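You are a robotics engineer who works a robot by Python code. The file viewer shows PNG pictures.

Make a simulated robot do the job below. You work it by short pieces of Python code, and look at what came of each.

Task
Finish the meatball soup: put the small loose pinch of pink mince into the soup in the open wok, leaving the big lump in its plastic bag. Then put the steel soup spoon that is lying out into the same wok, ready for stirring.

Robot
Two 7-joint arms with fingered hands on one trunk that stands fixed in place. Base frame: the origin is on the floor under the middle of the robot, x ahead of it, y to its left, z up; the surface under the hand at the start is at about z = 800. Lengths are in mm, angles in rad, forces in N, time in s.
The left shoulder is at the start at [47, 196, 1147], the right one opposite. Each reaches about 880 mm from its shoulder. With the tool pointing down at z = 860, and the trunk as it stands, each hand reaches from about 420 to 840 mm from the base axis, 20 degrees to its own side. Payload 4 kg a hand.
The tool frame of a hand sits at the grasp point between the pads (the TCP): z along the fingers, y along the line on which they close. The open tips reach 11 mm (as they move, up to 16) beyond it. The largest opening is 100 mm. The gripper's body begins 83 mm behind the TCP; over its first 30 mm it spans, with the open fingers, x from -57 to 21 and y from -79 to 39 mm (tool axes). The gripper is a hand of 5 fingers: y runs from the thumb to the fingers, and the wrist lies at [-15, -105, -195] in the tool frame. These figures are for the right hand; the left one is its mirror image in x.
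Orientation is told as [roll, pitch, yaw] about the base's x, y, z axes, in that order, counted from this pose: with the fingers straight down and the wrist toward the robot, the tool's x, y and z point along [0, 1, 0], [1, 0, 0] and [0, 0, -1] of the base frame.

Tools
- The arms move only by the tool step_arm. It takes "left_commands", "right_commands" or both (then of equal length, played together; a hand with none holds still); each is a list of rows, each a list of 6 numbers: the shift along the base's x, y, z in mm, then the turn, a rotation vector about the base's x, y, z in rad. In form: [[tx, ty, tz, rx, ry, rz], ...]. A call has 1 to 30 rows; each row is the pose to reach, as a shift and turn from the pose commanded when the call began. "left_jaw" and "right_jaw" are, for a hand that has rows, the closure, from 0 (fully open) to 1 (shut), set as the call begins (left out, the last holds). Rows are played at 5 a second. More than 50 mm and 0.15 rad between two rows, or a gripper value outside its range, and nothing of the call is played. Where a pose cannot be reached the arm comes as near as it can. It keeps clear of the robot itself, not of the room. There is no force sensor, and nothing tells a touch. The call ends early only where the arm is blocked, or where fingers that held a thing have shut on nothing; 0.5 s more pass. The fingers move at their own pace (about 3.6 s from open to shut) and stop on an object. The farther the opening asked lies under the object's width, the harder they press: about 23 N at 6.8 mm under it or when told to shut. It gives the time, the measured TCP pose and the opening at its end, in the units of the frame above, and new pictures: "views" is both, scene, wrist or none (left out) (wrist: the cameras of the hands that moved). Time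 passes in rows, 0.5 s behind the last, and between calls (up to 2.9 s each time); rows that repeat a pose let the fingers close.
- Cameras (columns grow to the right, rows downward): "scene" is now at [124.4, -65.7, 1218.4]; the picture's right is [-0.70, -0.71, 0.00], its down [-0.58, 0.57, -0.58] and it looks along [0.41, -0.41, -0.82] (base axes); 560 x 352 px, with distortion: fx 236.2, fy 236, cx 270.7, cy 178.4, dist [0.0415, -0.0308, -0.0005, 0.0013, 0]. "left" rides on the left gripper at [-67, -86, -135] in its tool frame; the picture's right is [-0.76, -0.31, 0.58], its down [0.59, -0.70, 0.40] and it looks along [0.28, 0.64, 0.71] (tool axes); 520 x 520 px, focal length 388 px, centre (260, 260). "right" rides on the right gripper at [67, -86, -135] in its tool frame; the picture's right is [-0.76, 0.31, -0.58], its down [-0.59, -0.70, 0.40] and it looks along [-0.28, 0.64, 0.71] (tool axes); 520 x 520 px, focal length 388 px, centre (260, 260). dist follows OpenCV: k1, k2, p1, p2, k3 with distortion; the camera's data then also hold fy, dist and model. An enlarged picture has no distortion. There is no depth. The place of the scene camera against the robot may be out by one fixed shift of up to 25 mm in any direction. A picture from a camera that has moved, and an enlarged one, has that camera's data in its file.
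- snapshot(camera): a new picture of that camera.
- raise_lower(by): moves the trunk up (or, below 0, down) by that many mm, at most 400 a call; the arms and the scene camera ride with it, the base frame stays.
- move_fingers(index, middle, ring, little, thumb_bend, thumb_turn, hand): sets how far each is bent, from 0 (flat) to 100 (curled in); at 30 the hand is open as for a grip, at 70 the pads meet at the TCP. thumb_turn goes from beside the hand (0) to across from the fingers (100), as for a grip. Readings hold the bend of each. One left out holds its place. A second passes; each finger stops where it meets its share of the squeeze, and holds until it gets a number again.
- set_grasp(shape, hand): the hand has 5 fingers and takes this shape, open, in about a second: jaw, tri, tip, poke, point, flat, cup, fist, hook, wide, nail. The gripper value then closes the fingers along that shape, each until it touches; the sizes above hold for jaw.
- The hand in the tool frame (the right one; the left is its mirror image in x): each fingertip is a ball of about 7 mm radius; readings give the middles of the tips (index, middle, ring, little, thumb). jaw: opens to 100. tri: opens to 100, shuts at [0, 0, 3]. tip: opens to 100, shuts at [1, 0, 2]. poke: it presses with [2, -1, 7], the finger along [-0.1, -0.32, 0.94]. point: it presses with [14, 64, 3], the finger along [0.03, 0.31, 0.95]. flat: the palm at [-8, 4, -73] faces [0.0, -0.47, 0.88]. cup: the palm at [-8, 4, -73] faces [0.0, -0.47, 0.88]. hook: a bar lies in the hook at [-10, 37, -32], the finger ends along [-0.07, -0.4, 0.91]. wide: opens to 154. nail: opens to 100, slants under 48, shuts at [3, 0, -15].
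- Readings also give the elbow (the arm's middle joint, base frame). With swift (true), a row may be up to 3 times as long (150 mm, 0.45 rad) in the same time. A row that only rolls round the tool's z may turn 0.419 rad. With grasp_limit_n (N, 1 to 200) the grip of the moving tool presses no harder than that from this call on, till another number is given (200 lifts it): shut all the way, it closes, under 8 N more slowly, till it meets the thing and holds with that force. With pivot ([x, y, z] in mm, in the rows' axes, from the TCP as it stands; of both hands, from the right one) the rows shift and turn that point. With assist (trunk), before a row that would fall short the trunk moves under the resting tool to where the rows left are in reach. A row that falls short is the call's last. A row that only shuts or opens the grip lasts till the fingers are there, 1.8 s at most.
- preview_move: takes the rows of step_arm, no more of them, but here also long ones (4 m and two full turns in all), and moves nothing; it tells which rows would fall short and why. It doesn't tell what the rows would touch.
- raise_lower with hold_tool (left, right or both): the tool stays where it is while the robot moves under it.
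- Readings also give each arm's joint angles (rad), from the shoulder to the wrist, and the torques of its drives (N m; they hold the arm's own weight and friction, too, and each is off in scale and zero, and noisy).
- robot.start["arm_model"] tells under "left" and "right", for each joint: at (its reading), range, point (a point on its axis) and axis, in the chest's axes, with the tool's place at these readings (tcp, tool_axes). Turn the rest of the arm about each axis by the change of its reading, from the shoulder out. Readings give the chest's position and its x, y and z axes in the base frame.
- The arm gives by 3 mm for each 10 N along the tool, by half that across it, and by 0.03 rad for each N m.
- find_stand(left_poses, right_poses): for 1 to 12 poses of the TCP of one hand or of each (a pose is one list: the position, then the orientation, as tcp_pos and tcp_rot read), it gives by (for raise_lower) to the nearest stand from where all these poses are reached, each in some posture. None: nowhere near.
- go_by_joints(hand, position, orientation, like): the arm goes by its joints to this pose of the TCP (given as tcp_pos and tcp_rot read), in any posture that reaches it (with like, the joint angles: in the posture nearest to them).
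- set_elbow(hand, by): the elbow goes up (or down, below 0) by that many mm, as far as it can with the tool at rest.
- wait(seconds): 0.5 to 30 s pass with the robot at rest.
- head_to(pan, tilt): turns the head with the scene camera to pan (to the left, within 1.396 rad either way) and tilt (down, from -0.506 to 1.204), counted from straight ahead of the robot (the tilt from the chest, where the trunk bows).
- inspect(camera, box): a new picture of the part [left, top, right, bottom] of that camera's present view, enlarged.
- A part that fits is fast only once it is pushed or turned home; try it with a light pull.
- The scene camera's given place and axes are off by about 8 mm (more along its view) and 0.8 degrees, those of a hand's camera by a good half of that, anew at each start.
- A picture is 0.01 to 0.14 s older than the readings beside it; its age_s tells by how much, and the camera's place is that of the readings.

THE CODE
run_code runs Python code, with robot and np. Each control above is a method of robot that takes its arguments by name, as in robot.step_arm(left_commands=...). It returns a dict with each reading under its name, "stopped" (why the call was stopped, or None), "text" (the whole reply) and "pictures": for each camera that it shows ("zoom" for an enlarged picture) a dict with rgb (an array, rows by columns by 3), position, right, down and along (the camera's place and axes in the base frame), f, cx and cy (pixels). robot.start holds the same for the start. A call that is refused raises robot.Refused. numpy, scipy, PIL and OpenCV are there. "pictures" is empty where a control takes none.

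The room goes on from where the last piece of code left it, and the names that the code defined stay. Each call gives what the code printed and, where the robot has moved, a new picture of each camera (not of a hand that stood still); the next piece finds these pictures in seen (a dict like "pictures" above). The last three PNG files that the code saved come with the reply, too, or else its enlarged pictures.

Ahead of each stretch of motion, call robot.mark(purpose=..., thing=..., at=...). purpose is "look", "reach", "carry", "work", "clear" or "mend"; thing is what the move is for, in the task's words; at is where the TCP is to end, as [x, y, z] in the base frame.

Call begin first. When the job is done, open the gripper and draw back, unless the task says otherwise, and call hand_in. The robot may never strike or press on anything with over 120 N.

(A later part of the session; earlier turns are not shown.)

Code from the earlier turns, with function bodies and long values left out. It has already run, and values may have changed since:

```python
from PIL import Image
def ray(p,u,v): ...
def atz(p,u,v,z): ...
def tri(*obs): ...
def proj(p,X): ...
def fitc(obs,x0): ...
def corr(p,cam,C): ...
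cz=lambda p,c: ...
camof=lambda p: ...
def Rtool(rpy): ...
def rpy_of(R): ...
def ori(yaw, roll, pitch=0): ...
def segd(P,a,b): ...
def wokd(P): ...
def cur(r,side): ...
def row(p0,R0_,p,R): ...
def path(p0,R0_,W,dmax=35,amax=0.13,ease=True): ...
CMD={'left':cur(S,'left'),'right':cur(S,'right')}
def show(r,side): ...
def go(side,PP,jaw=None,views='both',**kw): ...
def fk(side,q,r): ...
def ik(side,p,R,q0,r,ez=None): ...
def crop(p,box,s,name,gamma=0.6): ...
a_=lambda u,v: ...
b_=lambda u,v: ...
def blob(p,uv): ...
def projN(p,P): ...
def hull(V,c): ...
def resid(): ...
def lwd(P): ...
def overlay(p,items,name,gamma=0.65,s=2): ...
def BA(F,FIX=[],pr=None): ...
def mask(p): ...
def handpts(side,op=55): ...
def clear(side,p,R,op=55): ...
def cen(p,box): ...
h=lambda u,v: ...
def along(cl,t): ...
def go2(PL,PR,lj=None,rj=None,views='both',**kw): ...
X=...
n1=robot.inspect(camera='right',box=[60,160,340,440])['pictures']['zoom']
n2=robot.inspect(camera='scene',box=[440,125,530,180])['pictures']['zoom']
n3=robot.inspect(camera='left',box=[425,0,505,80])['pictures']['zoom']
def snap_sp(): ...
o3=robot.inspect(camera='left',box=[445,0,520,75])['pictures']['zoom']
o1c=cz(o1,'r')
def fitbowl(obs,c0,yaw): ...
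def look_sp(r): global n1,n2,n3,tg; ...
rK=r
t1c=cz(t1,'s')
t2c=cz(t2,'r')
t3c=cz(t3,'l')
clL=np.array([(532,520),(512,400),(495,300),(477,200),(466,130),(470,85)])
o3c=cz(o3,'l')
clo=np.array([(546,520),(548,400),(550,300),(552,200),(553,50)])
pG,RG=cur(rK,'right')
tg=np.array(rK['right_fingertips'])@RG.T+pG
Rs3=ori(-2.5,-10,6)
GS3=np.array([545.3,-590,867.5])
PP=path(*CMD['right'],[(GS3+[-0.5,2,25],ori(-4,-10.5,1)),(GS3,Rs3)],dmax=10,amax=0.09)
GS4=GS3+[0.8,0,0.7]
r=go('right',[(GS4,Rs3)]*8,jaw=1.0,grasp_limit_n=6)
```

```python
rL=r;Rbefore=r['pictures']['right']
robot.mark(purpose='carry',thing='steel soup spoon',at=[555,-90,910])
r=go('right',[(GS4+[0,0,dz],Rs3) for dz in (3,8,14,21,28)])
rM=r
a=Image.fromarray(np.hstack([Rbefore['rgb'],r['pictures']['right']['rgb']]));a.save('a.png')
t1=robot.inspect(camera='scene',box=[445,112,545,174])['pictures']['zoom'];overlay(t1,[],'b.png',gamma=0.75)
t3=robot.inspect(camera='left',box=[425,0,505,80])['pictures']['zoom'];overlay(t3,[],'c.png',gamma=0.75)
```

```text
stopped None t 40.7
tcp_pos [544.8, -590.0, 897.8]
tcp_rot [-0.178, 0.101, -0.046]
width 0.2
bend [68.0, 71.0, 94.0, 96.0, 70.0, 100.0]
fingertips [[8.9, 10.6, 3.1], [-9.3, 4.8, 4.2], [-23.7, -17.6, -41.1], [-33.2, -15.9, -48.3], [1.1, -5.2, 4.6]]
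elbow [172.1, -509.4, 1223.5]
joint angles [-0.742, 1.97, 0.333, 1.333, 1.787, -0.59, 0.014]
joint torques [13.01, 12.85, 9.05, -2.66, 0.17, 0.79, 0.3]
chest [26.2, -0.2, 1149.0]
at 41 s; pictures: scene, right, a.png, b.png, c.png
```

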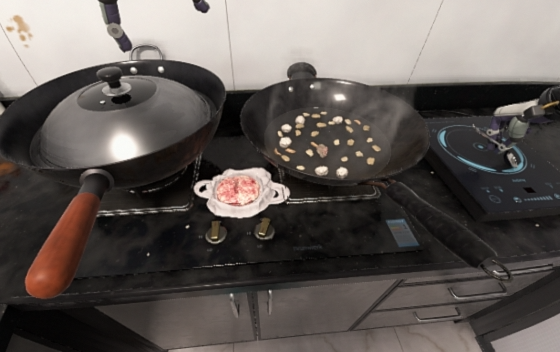

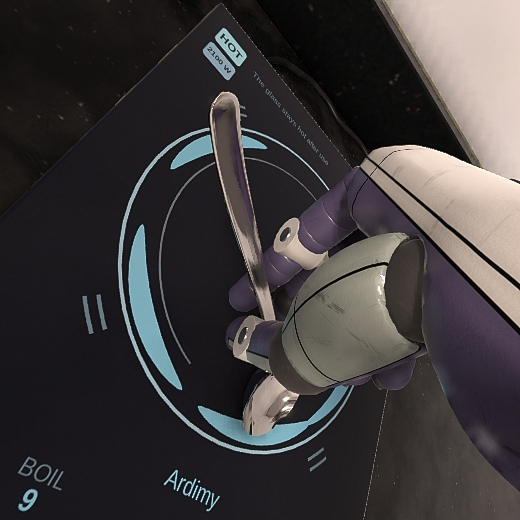

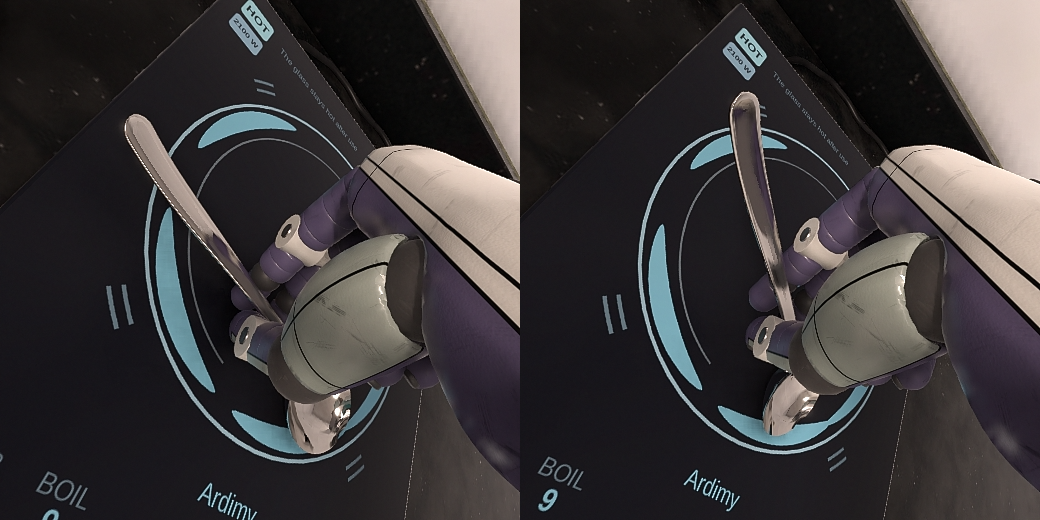

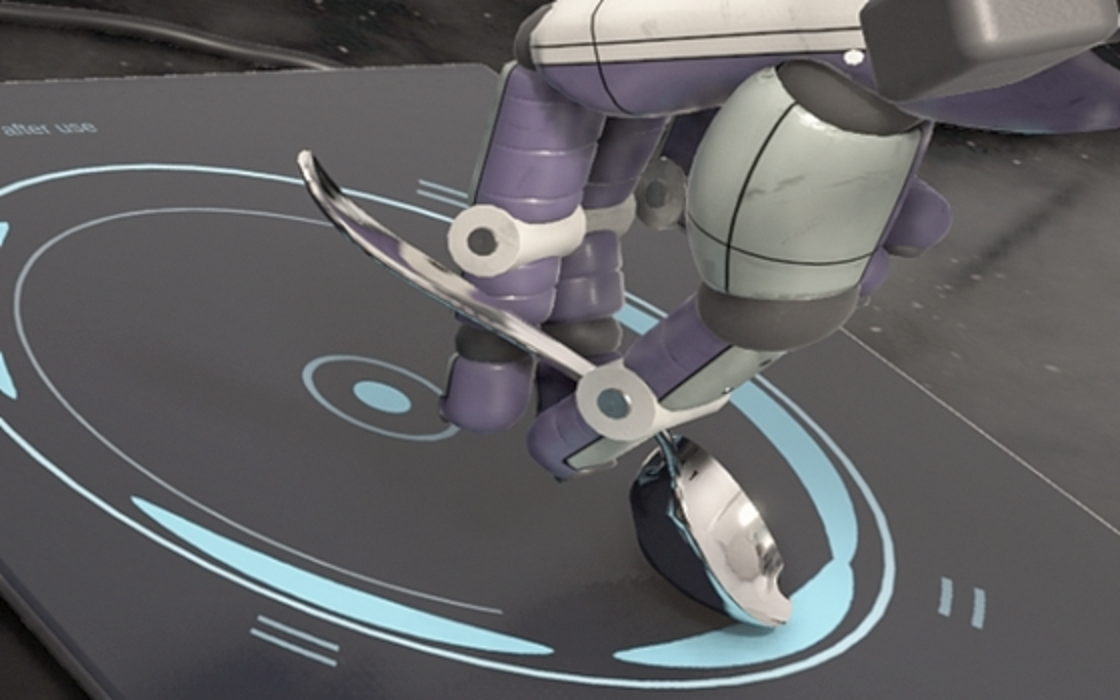

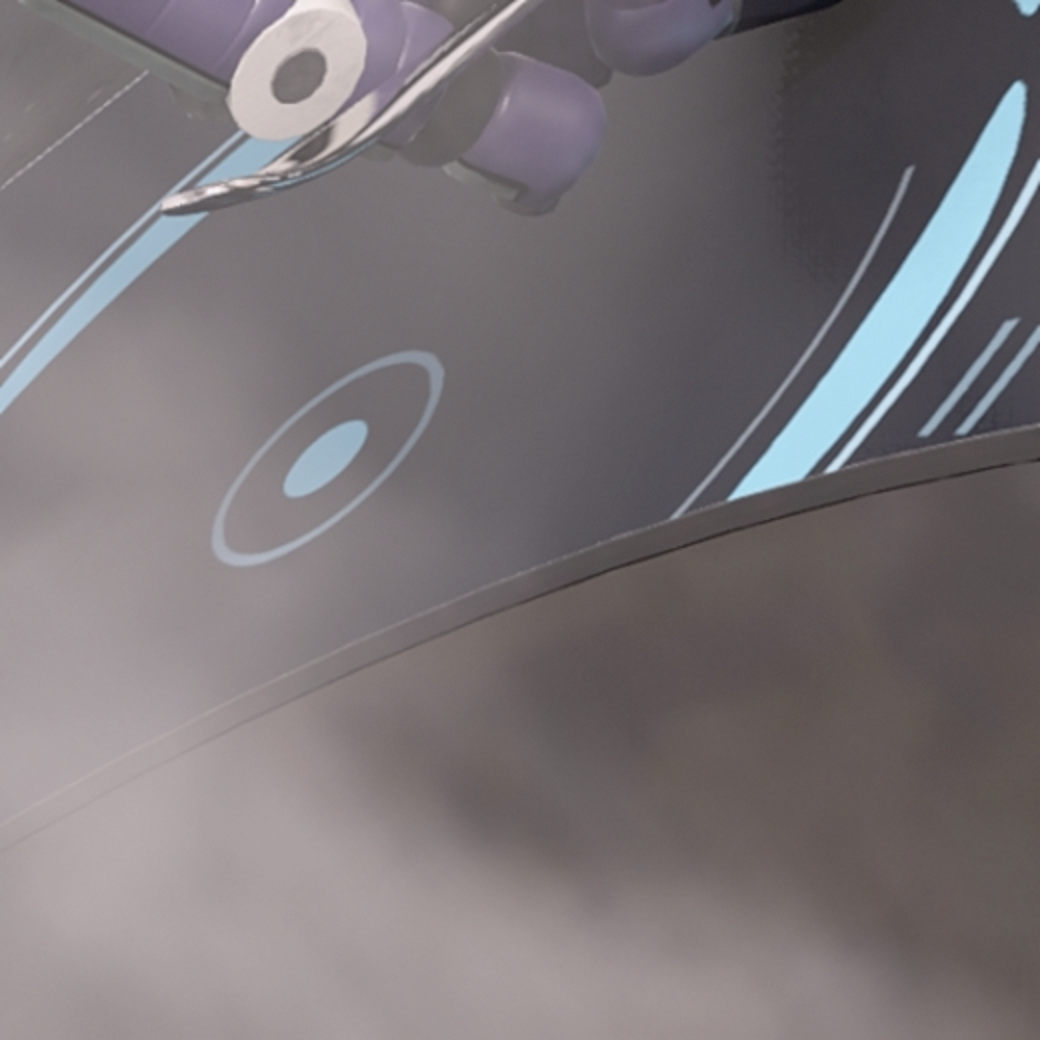

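```python
RM=cz(rM['pictures']['right'],'r');t1c=cz(t1,'s');t3c=cz(t3,'l');t3c['cx']-=24;t3c['cy']+=7
e_=tri((RM,226,93),(t1c,*h(304,152)),(t3c,*h(162,208)));print('end',e_)
b_=tri((RM,256,434),(t1c,*h(788,615)));print('tip',b_,np.linalg.norm(e_[0]-b_[0]))
print('bowl',tri((RM,272,400),(t1c,*h(727,530))))
RLc=cz(Rbefore,'r');print('before end',tri((RLc,129,116),(cz(n2,'s'),*h(64,232))),tri((RLc,320,418),(cz(n2,'s'),*h(838,385))))
print('plate left edge',atz(RM,0,222,852.5),atz(RM,220,4,852.5),'BOIL',atz(RM,40,470,852.5))
```

```text
end (array([ 571.077, -510.472,  949.119]), [0.5, 0.7, 0.4])
tip (array([ 513.414, -640.614,  861.096]), [1.1, 1.1]) 167.36163458603608
bowl (array([ 530.156, -633.348,  871.673]), [0.1, 0.1])
before end (array([ 571.771, -495.916,  882.126]), [0.4, 0.4]) (array([ 529.777, -643.872,  867.858]), [2.3, 2.3])
plate left edge [ 533.167 -485.673  852.5  ] [ 748.899 -486.028  852.5  ] BOIL [ 463.826 -553.374  852.5  ]
at 41 s; pictures: none, as the robot has not moved
```

```python
Q=np.array([550,-597,867.]);Rq=ori(-2.5,-8,2)
robot.mark(purpose='mend',thing='steel soup spoon',at=Q.tolist())
r=go('right',path(*CMD['right'],[(Q,Rq)],dmax=7),views='none')
r=go('right',[(Q,Rq)]*5+path(Q,Rq,[(Q+[0,0,35],ori(-10,-4,0))],dmax=15),jaw=0.68,views='none')
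r=robot.set_grasp(shape='nail',hand='right');show(r,'right');rN=r
t1=robot.inspect(camera='scene',box=[435,112,545,180])['pictures']['zoom']
t2=robot.inspect(camera='right',box=[30,140,380,490])['pictures']['zoom']
t3=robot.inspect(camera='left',box=[435,0,520,85])['pictures']['zoom']
it=[(X[n],1,'red') for n in ('arcA','arcB','arcC','arcD','centre')]
overlay(cz(t1,'s'),it,'a.png',gamma=0.75);overlay(cz(t2,'r'),it,'b.png',gamma=0.75);overlay(cz(t3,'l'),it,'c.png',gamma=0.75)
```

```text
stopped None t 42.6
tcp_pos [550.1, -597.1, 868.9]
tcp_rot [-0.142, 0.032, -0.045]
width 0.2
bend [70.0, 71.0, 98.0, 100.0, 70.0, 100.0]
fingertips [[8.5, 5.8, 1.8], [-8.8, 2.7, 3.1], [-23.4, -18.2, -49.2], [-32.2, -17.6, -56.8], [1.4, -4.0, 2.8]]
elbow [172.0, -514.0, 1206.0]
joint angles [-0.855, 1.936, 0.393, 1.295, 1.845, -0.468, -0.047]
joint torques [13.9, 10.88, 8.56, -2.18, 0.13, 0.95, 0.39]
chest [26.2, -0.2, 1149.0]
stopped None t 46.0
tcp_pos [548.8, -597.1, 902.5]
tcp_rot [-0.072, -0.003, -0.177]
width 28.7
bend [56.0, 57.0, 93.0, 96.0, 58.0, 100.0]
fingertips [[9.0, 23.4, 4.7], [-8.9, 23.4, 3.4], [-23.7, -15.7, -41.6], [-33.0, -15.0, -49.1], [-0.2, -23.9, 2.7]]
elbow [157.5, -516.0, 1217.4]
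joint angles [-0.698, 1.915, 0.318, 1.346, 1.759, -0.52, 0.164]
joint torques [13.39, 13.84, 9.6, -2.26, 0.15, 0.8, 0.35]
chest [26.3, -0.2, 1149.0]
stopped None t 46.9
tcp_pos [548.9, -597.3, 903.0]
tcp_rot [-0.072, -0.003, -0.175]
width 99.8
bend [30.0, 88.0, 93.0, 96.0, 30.0, 99.0]
fingertips [[1.3, 54.8, 0.0], [-9.8, -10.6, -26.9], [-23.7, -15.7, -41.6], [-33.0, -15.0, -49.1], [-0.5, -56.7, 3.0]]
elbow [157.5, -516.0, 1217.4]
joint angles [-0.698, 1.915, 0.318, 1.344, 1.759, -0.522, 0.162]
joint torques [12.42, 13.16, 9.43, -2.52, 0.13, 0.8, 0.34]
chest [26.2, -0.3, 1149.0]
at 47 s; pictures: scene, right, a.png, b.png, c.png
```

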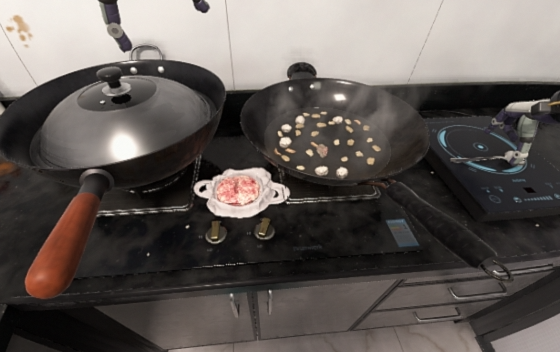

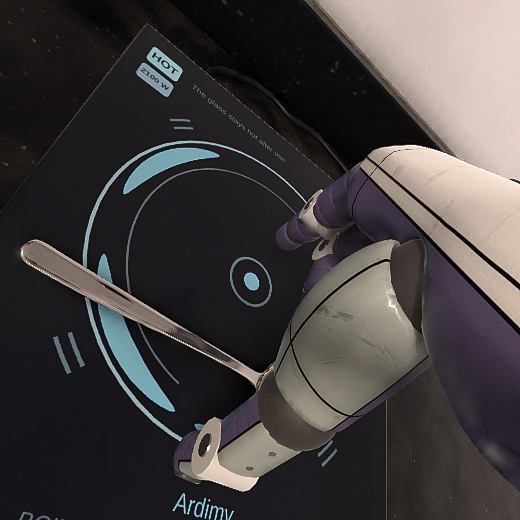

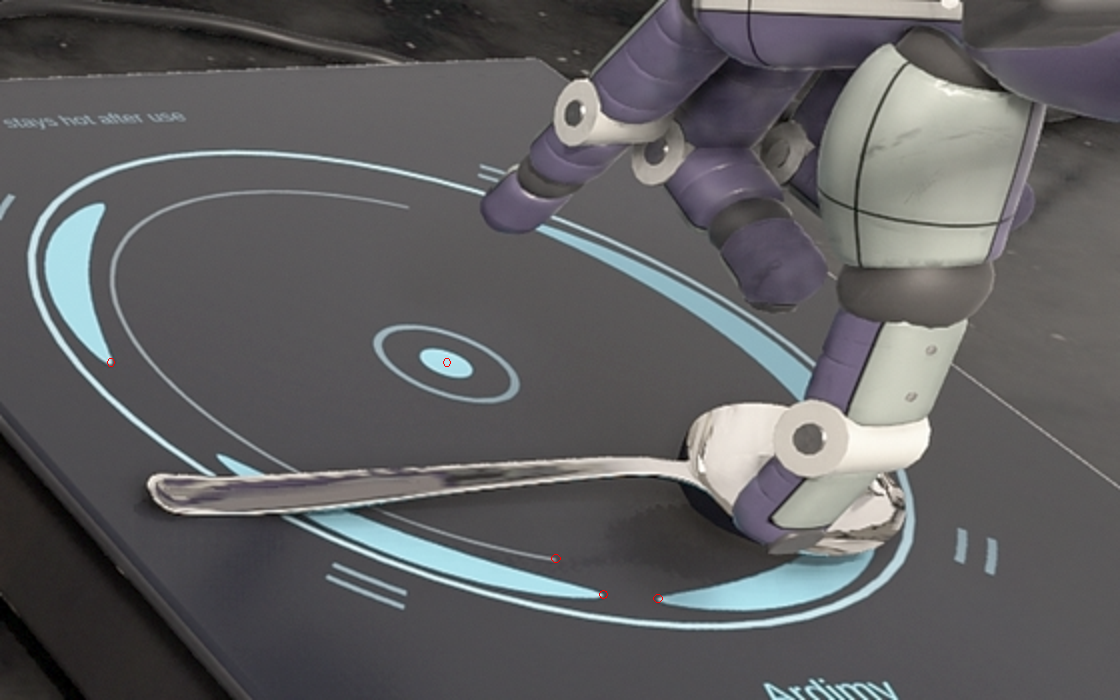

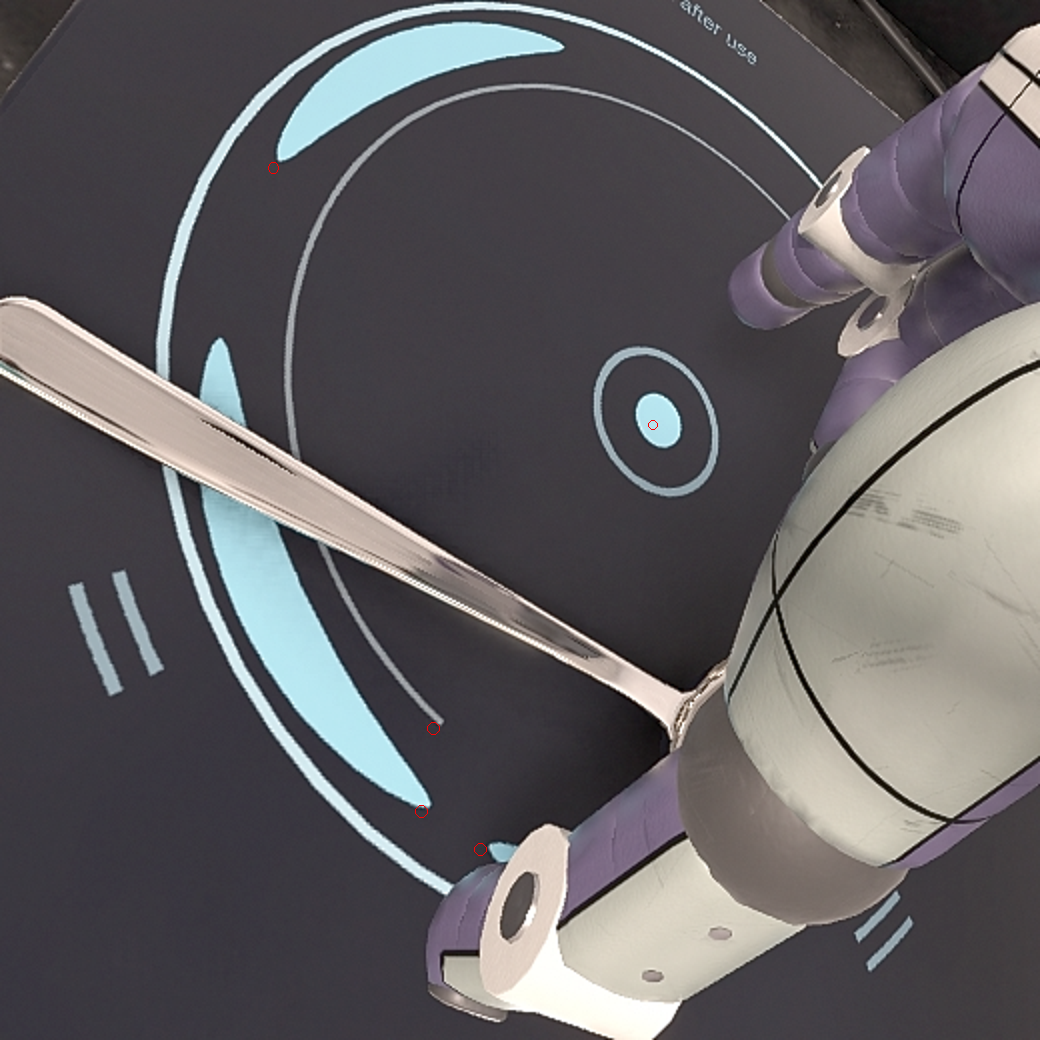

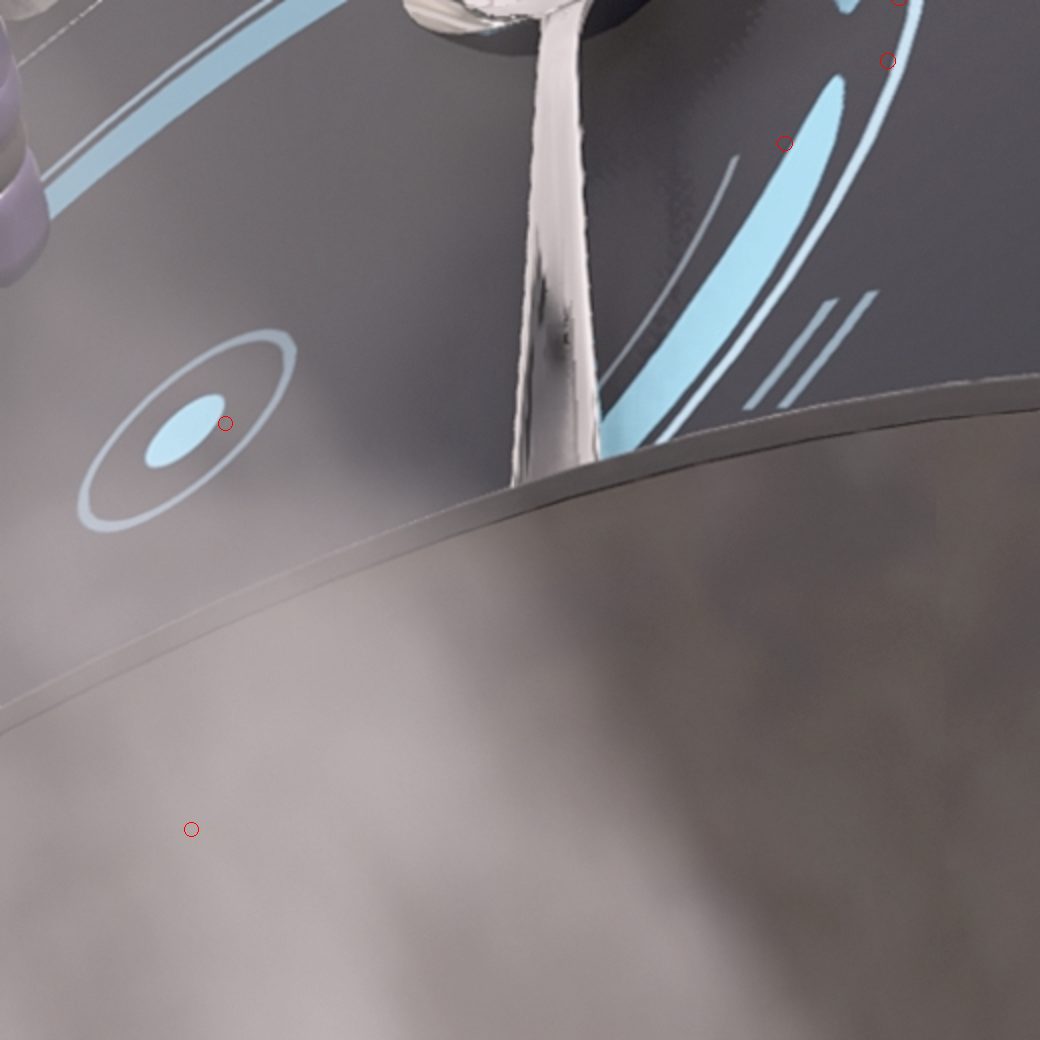

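```python
t1c=cz(t1,'s');t2c=cz(t2,'r');t3c=cz(t3,'l');t3c['cx']-=23;t3c['cy']+=6;t2c['cx']+=3.5;t2c['cy']-=3
print('end',tri((cz(seen['right'],'r'),21,249),(t1c,*h(148,486))))
print('neck',tri((t2c,*h(679,716)),(t1c,*h(692,470)),(t3c,*h(562,12))))
clS=np.array([(148,486),(200,496),(300,492),(400,483),(500,474),(600,466),(650,466),(692,470)])
clL=np.array([(556,470),(556,400),(556,300),(556,200),(557,100),(562,12)])
for uv in [(300,498),(400,552),(450,580),(500,608),(550,636),(600,665),(640,690)]:
    b=min([tri((t2c,*h(*uv)),(t1c,*h(*along(clS,t)))) for t in np.linspace(0,7,500)],key=lambda a:a[1][0])
    c=min([tri((t2c,*h(*uv)),(t3c,*h(*along(clL,t)))) for t in np.linspace(0,5,500)],key=lambda a:a[1][0])
    print(np.round(b[0],1),np.round(c[0],1),c[1])
for uv in [(400,483),(500,474),(550,470),(600,466),(650,466)]:
    c=min([tri((t1c,*h(*uv)),(t3c,*h(*along(clL,t)))) for t in np.linspace(0,5,500)],key=lambda a:a[1][0]);print(np.round(c[0],1),c[1])
ob=[(t1c,*h(*p)) for p in [(686,445),(700,415),(740,404),(780,404),(890,472),(904,510),(890,540),(850,554),(820,555),(700,482),(725,510)]]
print(fitbowl(ob,[535,-652,866],np.radians(-8)))
r=go('right',path(*CMD['right'],[(np.array([538,-606,888.]),ori(-9,-3,-6))],dmax=4),jaw=0.8)
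rO=r
def look_nail(r):
    global n1,n2,n3,tg
    pG,RG=cur(r,'right');tg=np.array(r['right_fingertips'])@RG.T+pG;print(tg[[0,4]]);m=(tg[0]+tg[4])/2
    n1=robot.inspect(camera='right',box=[180,240,350,410])['pictures']['zoom']
    u=proj(cz(r['pictures']['scene'],'s'),m);n2=robot.inspect(camera='scene',box=[int(u[0]-32),int(u[1]-18),int(u[0]+32),int(u[1]+22)])['pictures']['zoom']
    n3=robot.inspect(camera='left',box=[450,0,515,65])['pictures']['zoom']
    it=[(t,7,'lime') for t in tg[[0,4]]]+[(X[n],1,'red') for n in ('arcA','arcB','arcC','centre')]
    overlay(cz(n1,'r'),it,'a.png',gamma=0.6);overlay(cz(n2,'s'),it,'b.png',gamma=0.6);overlay(n3,[],'c.png',gamma=0.6)
look_nail(r)
```

```text
end (array([ 555.519, -500.063,  856.932]), [0.7, 0.7])
neck (array([ 540.822, -628.477,  866.566]), [1.3, 0.8, 0.6])
[ 549.6 -552.5  859.5] [ 550.8 -553.2  856.7] [0.0, 0.0]
[ 546.8 -570.   863.3] [ 548.3 -571.2  859.9] [0.0, 0.0]
[ 545.2 -579.   865.3] [ 545.5 -579.3  864.7] [0.0, 0.0]
[ 543.6 -588.2  867.4] [ 543.1 -587.6  868.7] [0.0, 0.0]
[ 542.1 -597.7  869.2] [ 541.1 -596.4  871.8] [0.0, 0.0]
[ 540.7 -608.   870.1] [ 539.7 -606.5  872.7] [0.0, 0.0]
[ 539.7 -617.1  870. ] [ 539.3 -616.2  871.6] [0.2, 0.2]
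[ 548.4 -559.5  861.1] [0.0, 0.0]
[ 545.2 -580.8  865.4] [0.0, 0.0]
[ 543.6 -591.5  867.4] [0.0, 0.0]
[ 541.9 -602.   869.5] [0.0, 0.0]
[ 540.8 -614.2  869.7] [0.0, 0.0]
(array([ 551.684, -676.066,  852.743]), array([  0.334, -15.96 ]), array([23.498, 25.502]), array([ 0.2,  0.3, -0.6,  0.3,  0. ,  0. , -0.1, -0.3,  0.4, -0.2, -0.2,
       -0. ,  0. ]))
stopped None t 49.0
tcp_pos [537.2, -606.1, 888.6]
tcp_rot [-0.052, -0.105, -0.16]
width 21.5
bend [73.0, 92.0, 94.0, 96.0, 48.0, 100.0]
fingertips [[2.9, 16.2, -15.0], [-9.0, -11.5, -33.3], [-24.3, -16.9, -41.3], [-32.3, -16.1, -50.0], [3.7, -18.5, -16.4]]
elbow [127.1, -529.6, 1196.7]
joint angles [-0.614, 1.806, 0.246, 1.405, 1.662, -0.405, 0.173]
joint torques [11.14, 14.85, 9.76, -1.71, 0.16, 0.88, 0.37]
chest [26.4, -0.5, 1148.7]
[[ 552.156 -604.79   905.045]
 [ 518.087 -598.409  902.757]]
at 49 s; pictures: scene, right, a.png, b.png, c.png
```

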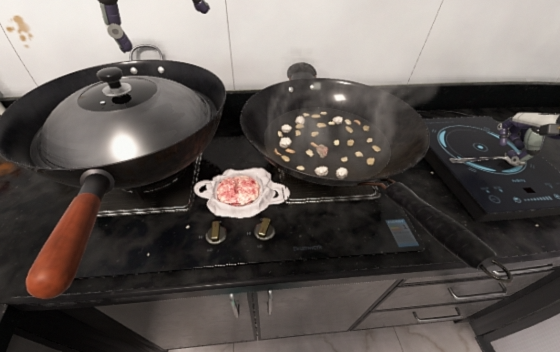

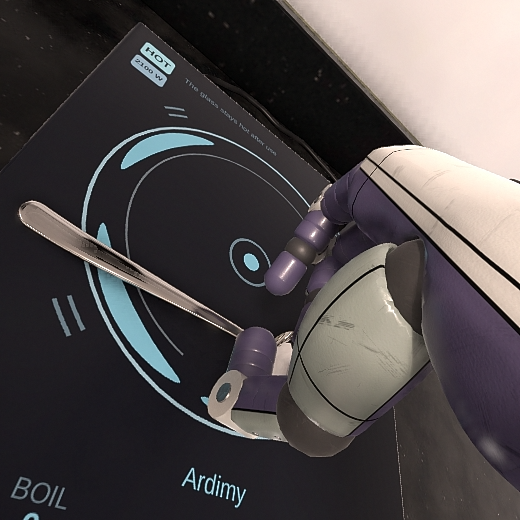

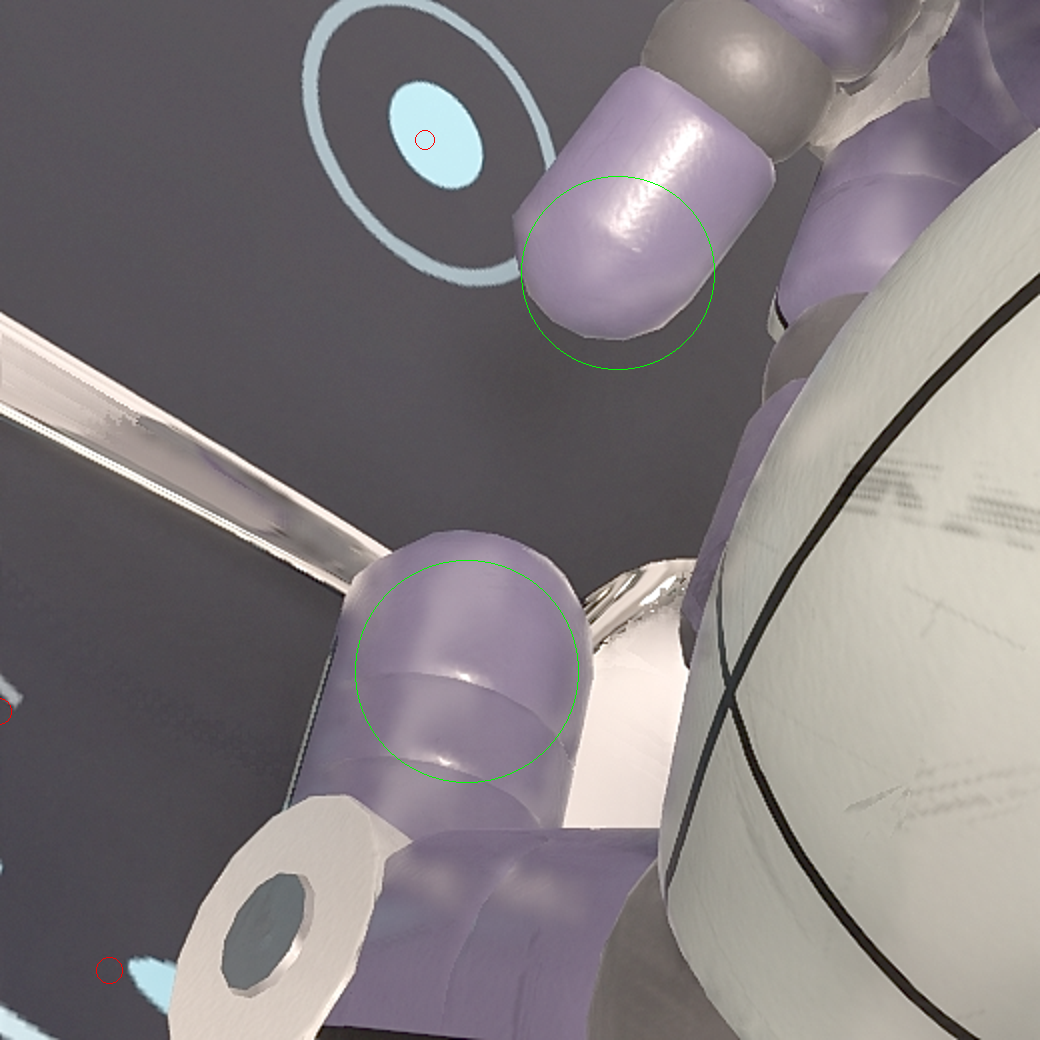

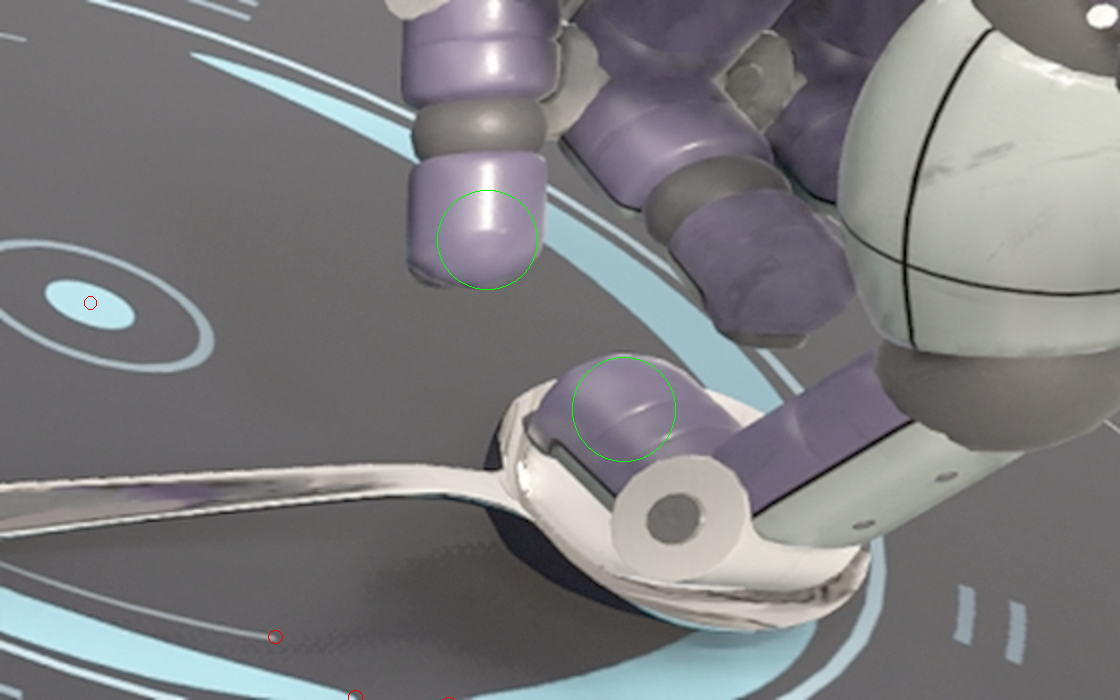

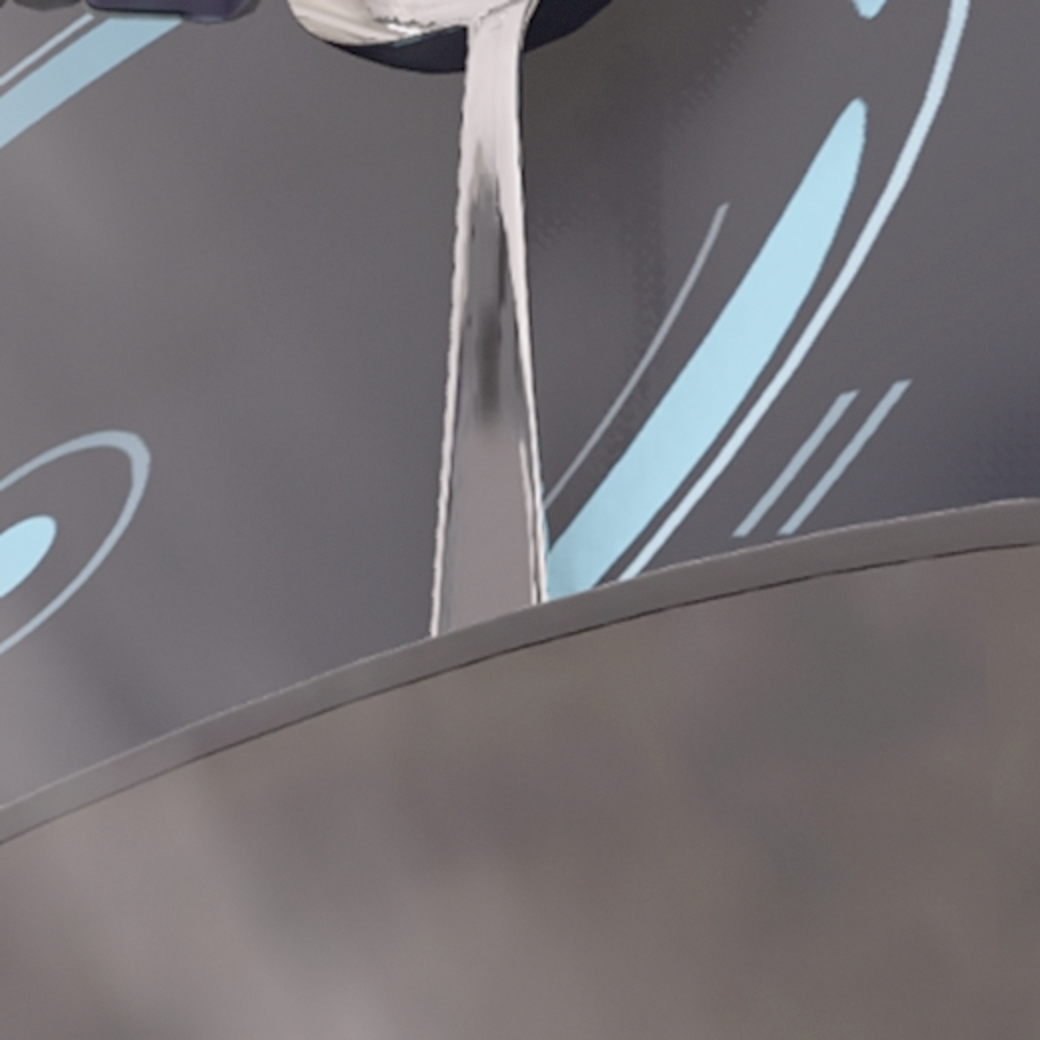

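```python
Rn=ori(-6,-2,-16)
HN=np.array([540.8,-612,869.9])
GN=HN-Rn@np.array([3.5,-0.8,-12.3]);print(GN)
robot.mark(purpose='reach',thing='steel soup spoon',at=GN.tolist())
PP=path(*CMD['right'],[(GN+[-0.5,0.5,17],ori(-7,-2,-13)),(GN+[0.5,0,-0.5],Rn)],dmax=8,amax=0.08)
for p,R in PP: print(np.round(p,1),np.round(p+R@[3.5,-18.5,-16],1),np.round(p+R@[3,16,-15],1))
r=go('right',PP)
rP=r
look_nail(r)
n4=robot.inspect(camera='left',box=[464,0,508,30])['pictures']['zoom'];overlay(n4,[],'c.png',gamma=0.7)
```

```text
[ 544.491 -616.337  858.422]
[ 539.  -607.7  886.4] [ 519.6 -600.3  899.9] [ 553.5 -606.1  903.1]
[ 541. -611.  883.] [ 521.1 -603.9  895.7] [ 554.9 -609.3  900.2]
[ 543.2 -614.7  878. ] [ 522.6 -607.9  889.8] [ 556.2 -612.8  895.8]
[ 544.6 -616.6  872.2] [ 523.5 -610.1  883.3] [ 557.  -614.6  890.4]
[ 545.  -617.   865.6] [ 523.7 -610.5  876.3] [ 557.  -614.8  884.1]
[ 545.  -616.6  860.4] [ 523.5 -610.2  870.7] [ 556.7 -614.3  879. ]
[ 545.  -616.3  857.9] [ 523.4 -610.   868.1] [ 556.6 -614.   876.6]
stopped None t 50.8
tcp_pos [542.9, -617.2, 860.8]
tcp_rot [-0.036, -0.277, -0.109]
width 19.7
bend [73.0, 91.0, 94.0, 96.0, 48.0, 100.0]
fingertips [[2.2, 16.2, -13.7], [-8.9, -12.0, -32.0], [-23.9, -15.7, -40.8], [-33.3, -15.8, -48.9], [3.1, -17.9, -14.9]]
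elbow [113.3, -534.2, 1166.6]
joint angles [-0.831, 1.728, 0.389, 1.37, 1.857, -0.148, -0.113]
joint torques [11.61, 11.67, 9.61, -0.97, 0.11, 0.99, 0.32]
chest [26.4, -0.6, 1148.6]
[[ 554.982 -615.814  878.323]
 [ 522.162 -611.275  870.12 ]]
at 51 s; pictures: scene, right, a.png, b.png, c.png
```

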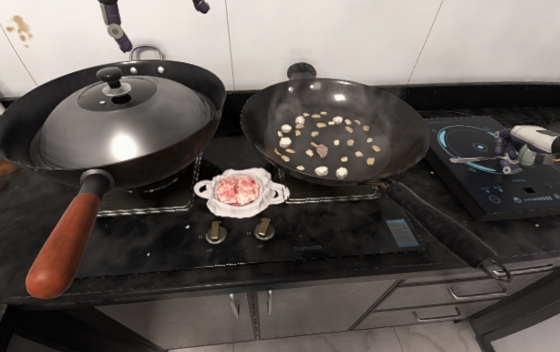

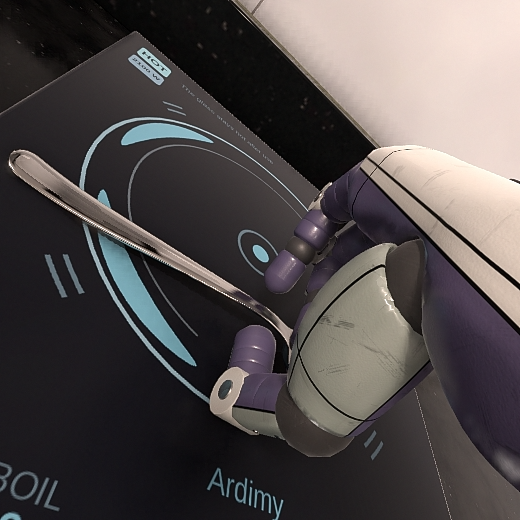

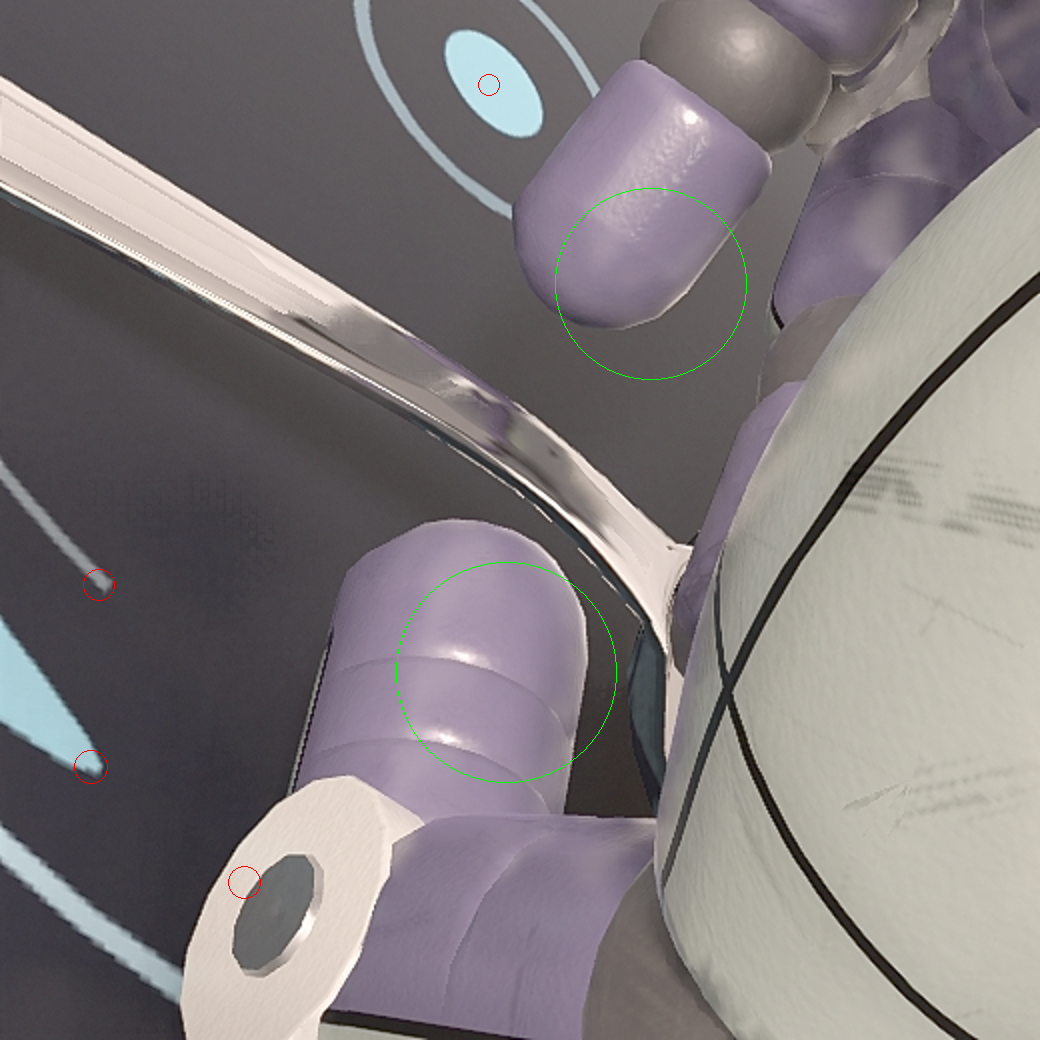

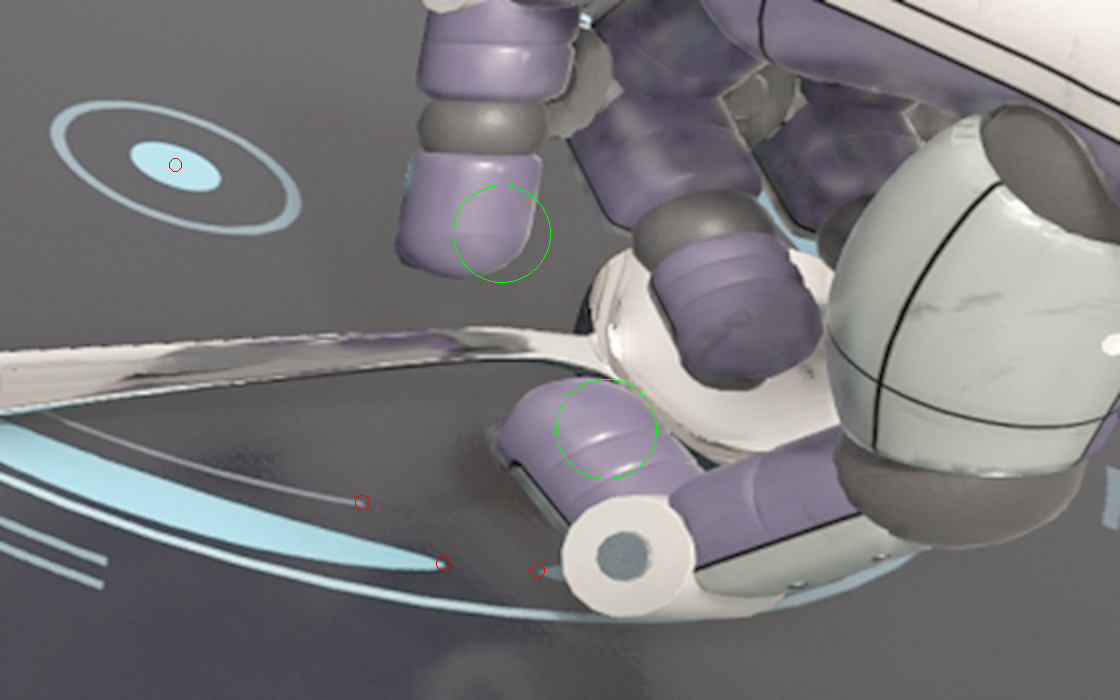

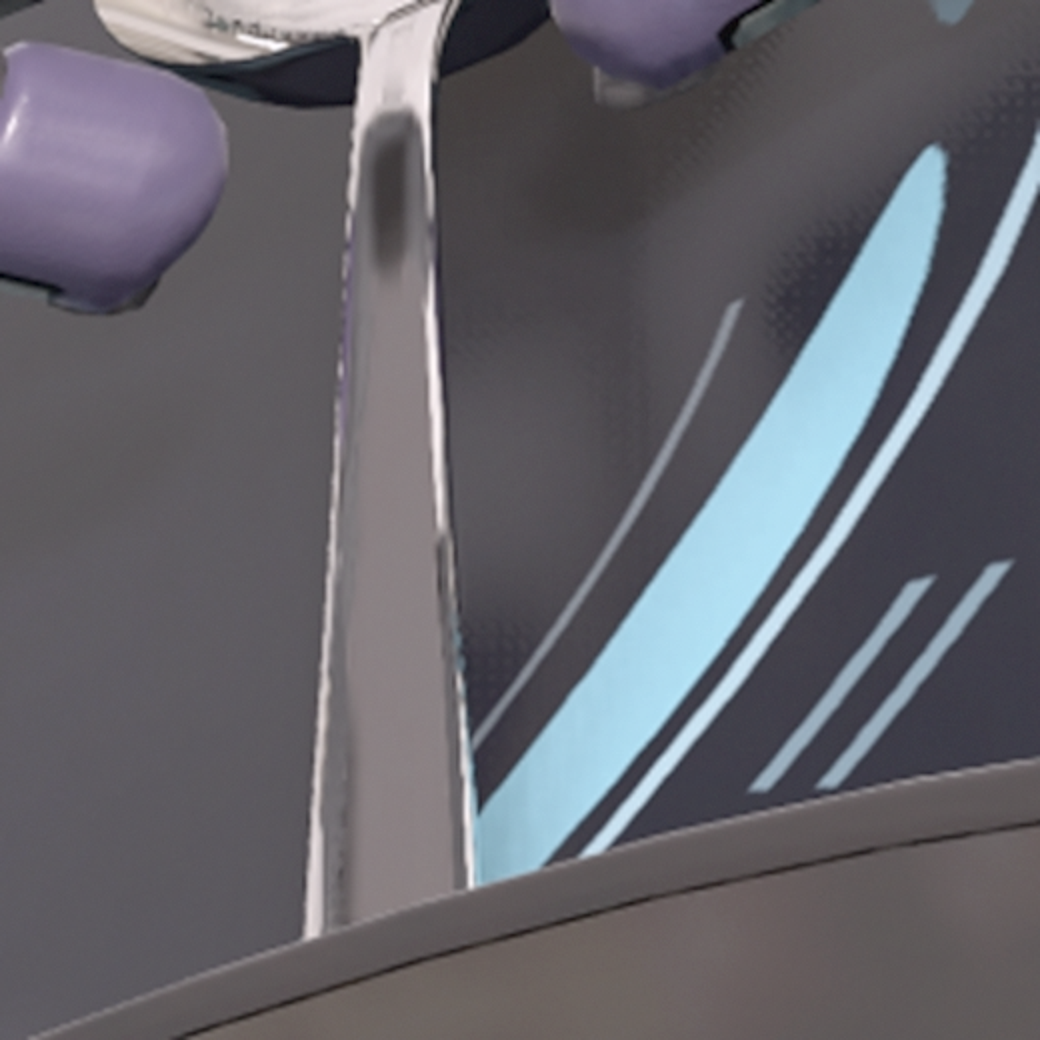

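```python
n1c=cz(n1,'r');n2c=cz(n2,'s');n4c=cz(n4,'l')
d=np.array(h(743,299))-proj(n4c,[527.3,-590.9,852.7]);print(d);n4c['cx']+=d[0];n4c['cy']+=d[1]
for c_,uv in ((n1c,(109,588)),(n2c,(364,503))):
    d=np.array(h(*uv))-proj(c_,[527.3,-590.9,852.7]);print(d);c_['cx']+=d[0];c_['cy']+=d[1]
pP,RP=cur(rP,'right')
def rel(t):return np.round(t[0],1),np.round((t[0]-HN)@RP,1),t[1]
print('index ball',rel(tri((n1c,*h(607,236)),(n2c,*h(468,222)),(n4c,*h(120,170)))))
print('thumb ball',rel(tri((n1c,*h(464,635)),(n2c,*h(570,436)),(n4c,*h(665,-25)))))
print('thumb nail corner',rel(tri((n2c,*h(489,440)),(n4c,*h(600,98)))))
print('index nail corner',rel(tri((n2c,*h(405,262)),(n4c,*h(135,306)))))
clL=np.array([(390,400),(390,300),(392,200),(397,100),(403,40)])
for uv in [(300,315),(400,375),(480,425),(550,478),(600,525)]:
    print('handle',rel(min([tri((n1c,*h(*uv)),(n4c,*h(*along(clL,t)))) for t in np.linspace(0,4,500)],key=lambda a:a[1][0])))
n5=robot.inspect(camera='left',box=[455,0,499,16])['pictures']['zoom'];print(n5['rgb'].shape);overlay(n5,[],'c.png',gamma=0.5,s=2)
u=proj(cz(rP['pictures']['scene'],'s'),HN)
n6=robot.inspect(camera='scene',box=[int(u[0]-14),int(u[1]-14),int(u[0]+14),int(u[1]+14)])['pictures']['zoom'];overlay(n6,[],'b.png',gamma=0.5)
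```

```text
[-41.957   9.172]
[2.95  0.766]
[1.217 0.417]
index ball (array([ 555.9, -610.3,  879.3]), array([ 3.1, 16.9, -5.1]), [0.4, 0.6, 0.2])
thumb ball (array([ 524.6, -609. ,  867.4]), array([  1.1, -16.4,  -2.1]), [0.7, 0.6, 0.3])
thumb nail corner (array([ 530.6, -607.1,  862. ]), array([  4. , -12.4,   4.5]), [1.1, 1.1])
index nail corner (array([ 559.4, -610.1,  869.9]), array([ 4. , 17.6,  4.9]), [0.0, 0.0])
handle (array([ 544. , -593.2,  867. ]), array([19.2,  0.3,  2.5]), [0.0, 0.0])
handle (array([ 542.8, -601.1,  868.3]), array([11.1,  0.4,  1.4]), [0.0, 0.0])
handle (array([ 541.8, -607.7,  869.2]), array([4.4, 0.4, 0.7]), [0.0, 0.0])
handle (array([ 541.4, -614.5,  868.9]), array([-2.4,  0.6,  1.3]), [0.0, 0.0])
handle (array([ 541.5, -620.5,  867.6]), array([-8.3,  0.9,  3. ]), [0.0, 0.0])
(520, 520, 3)
at 51 s; pictures: c.png, b.png
```

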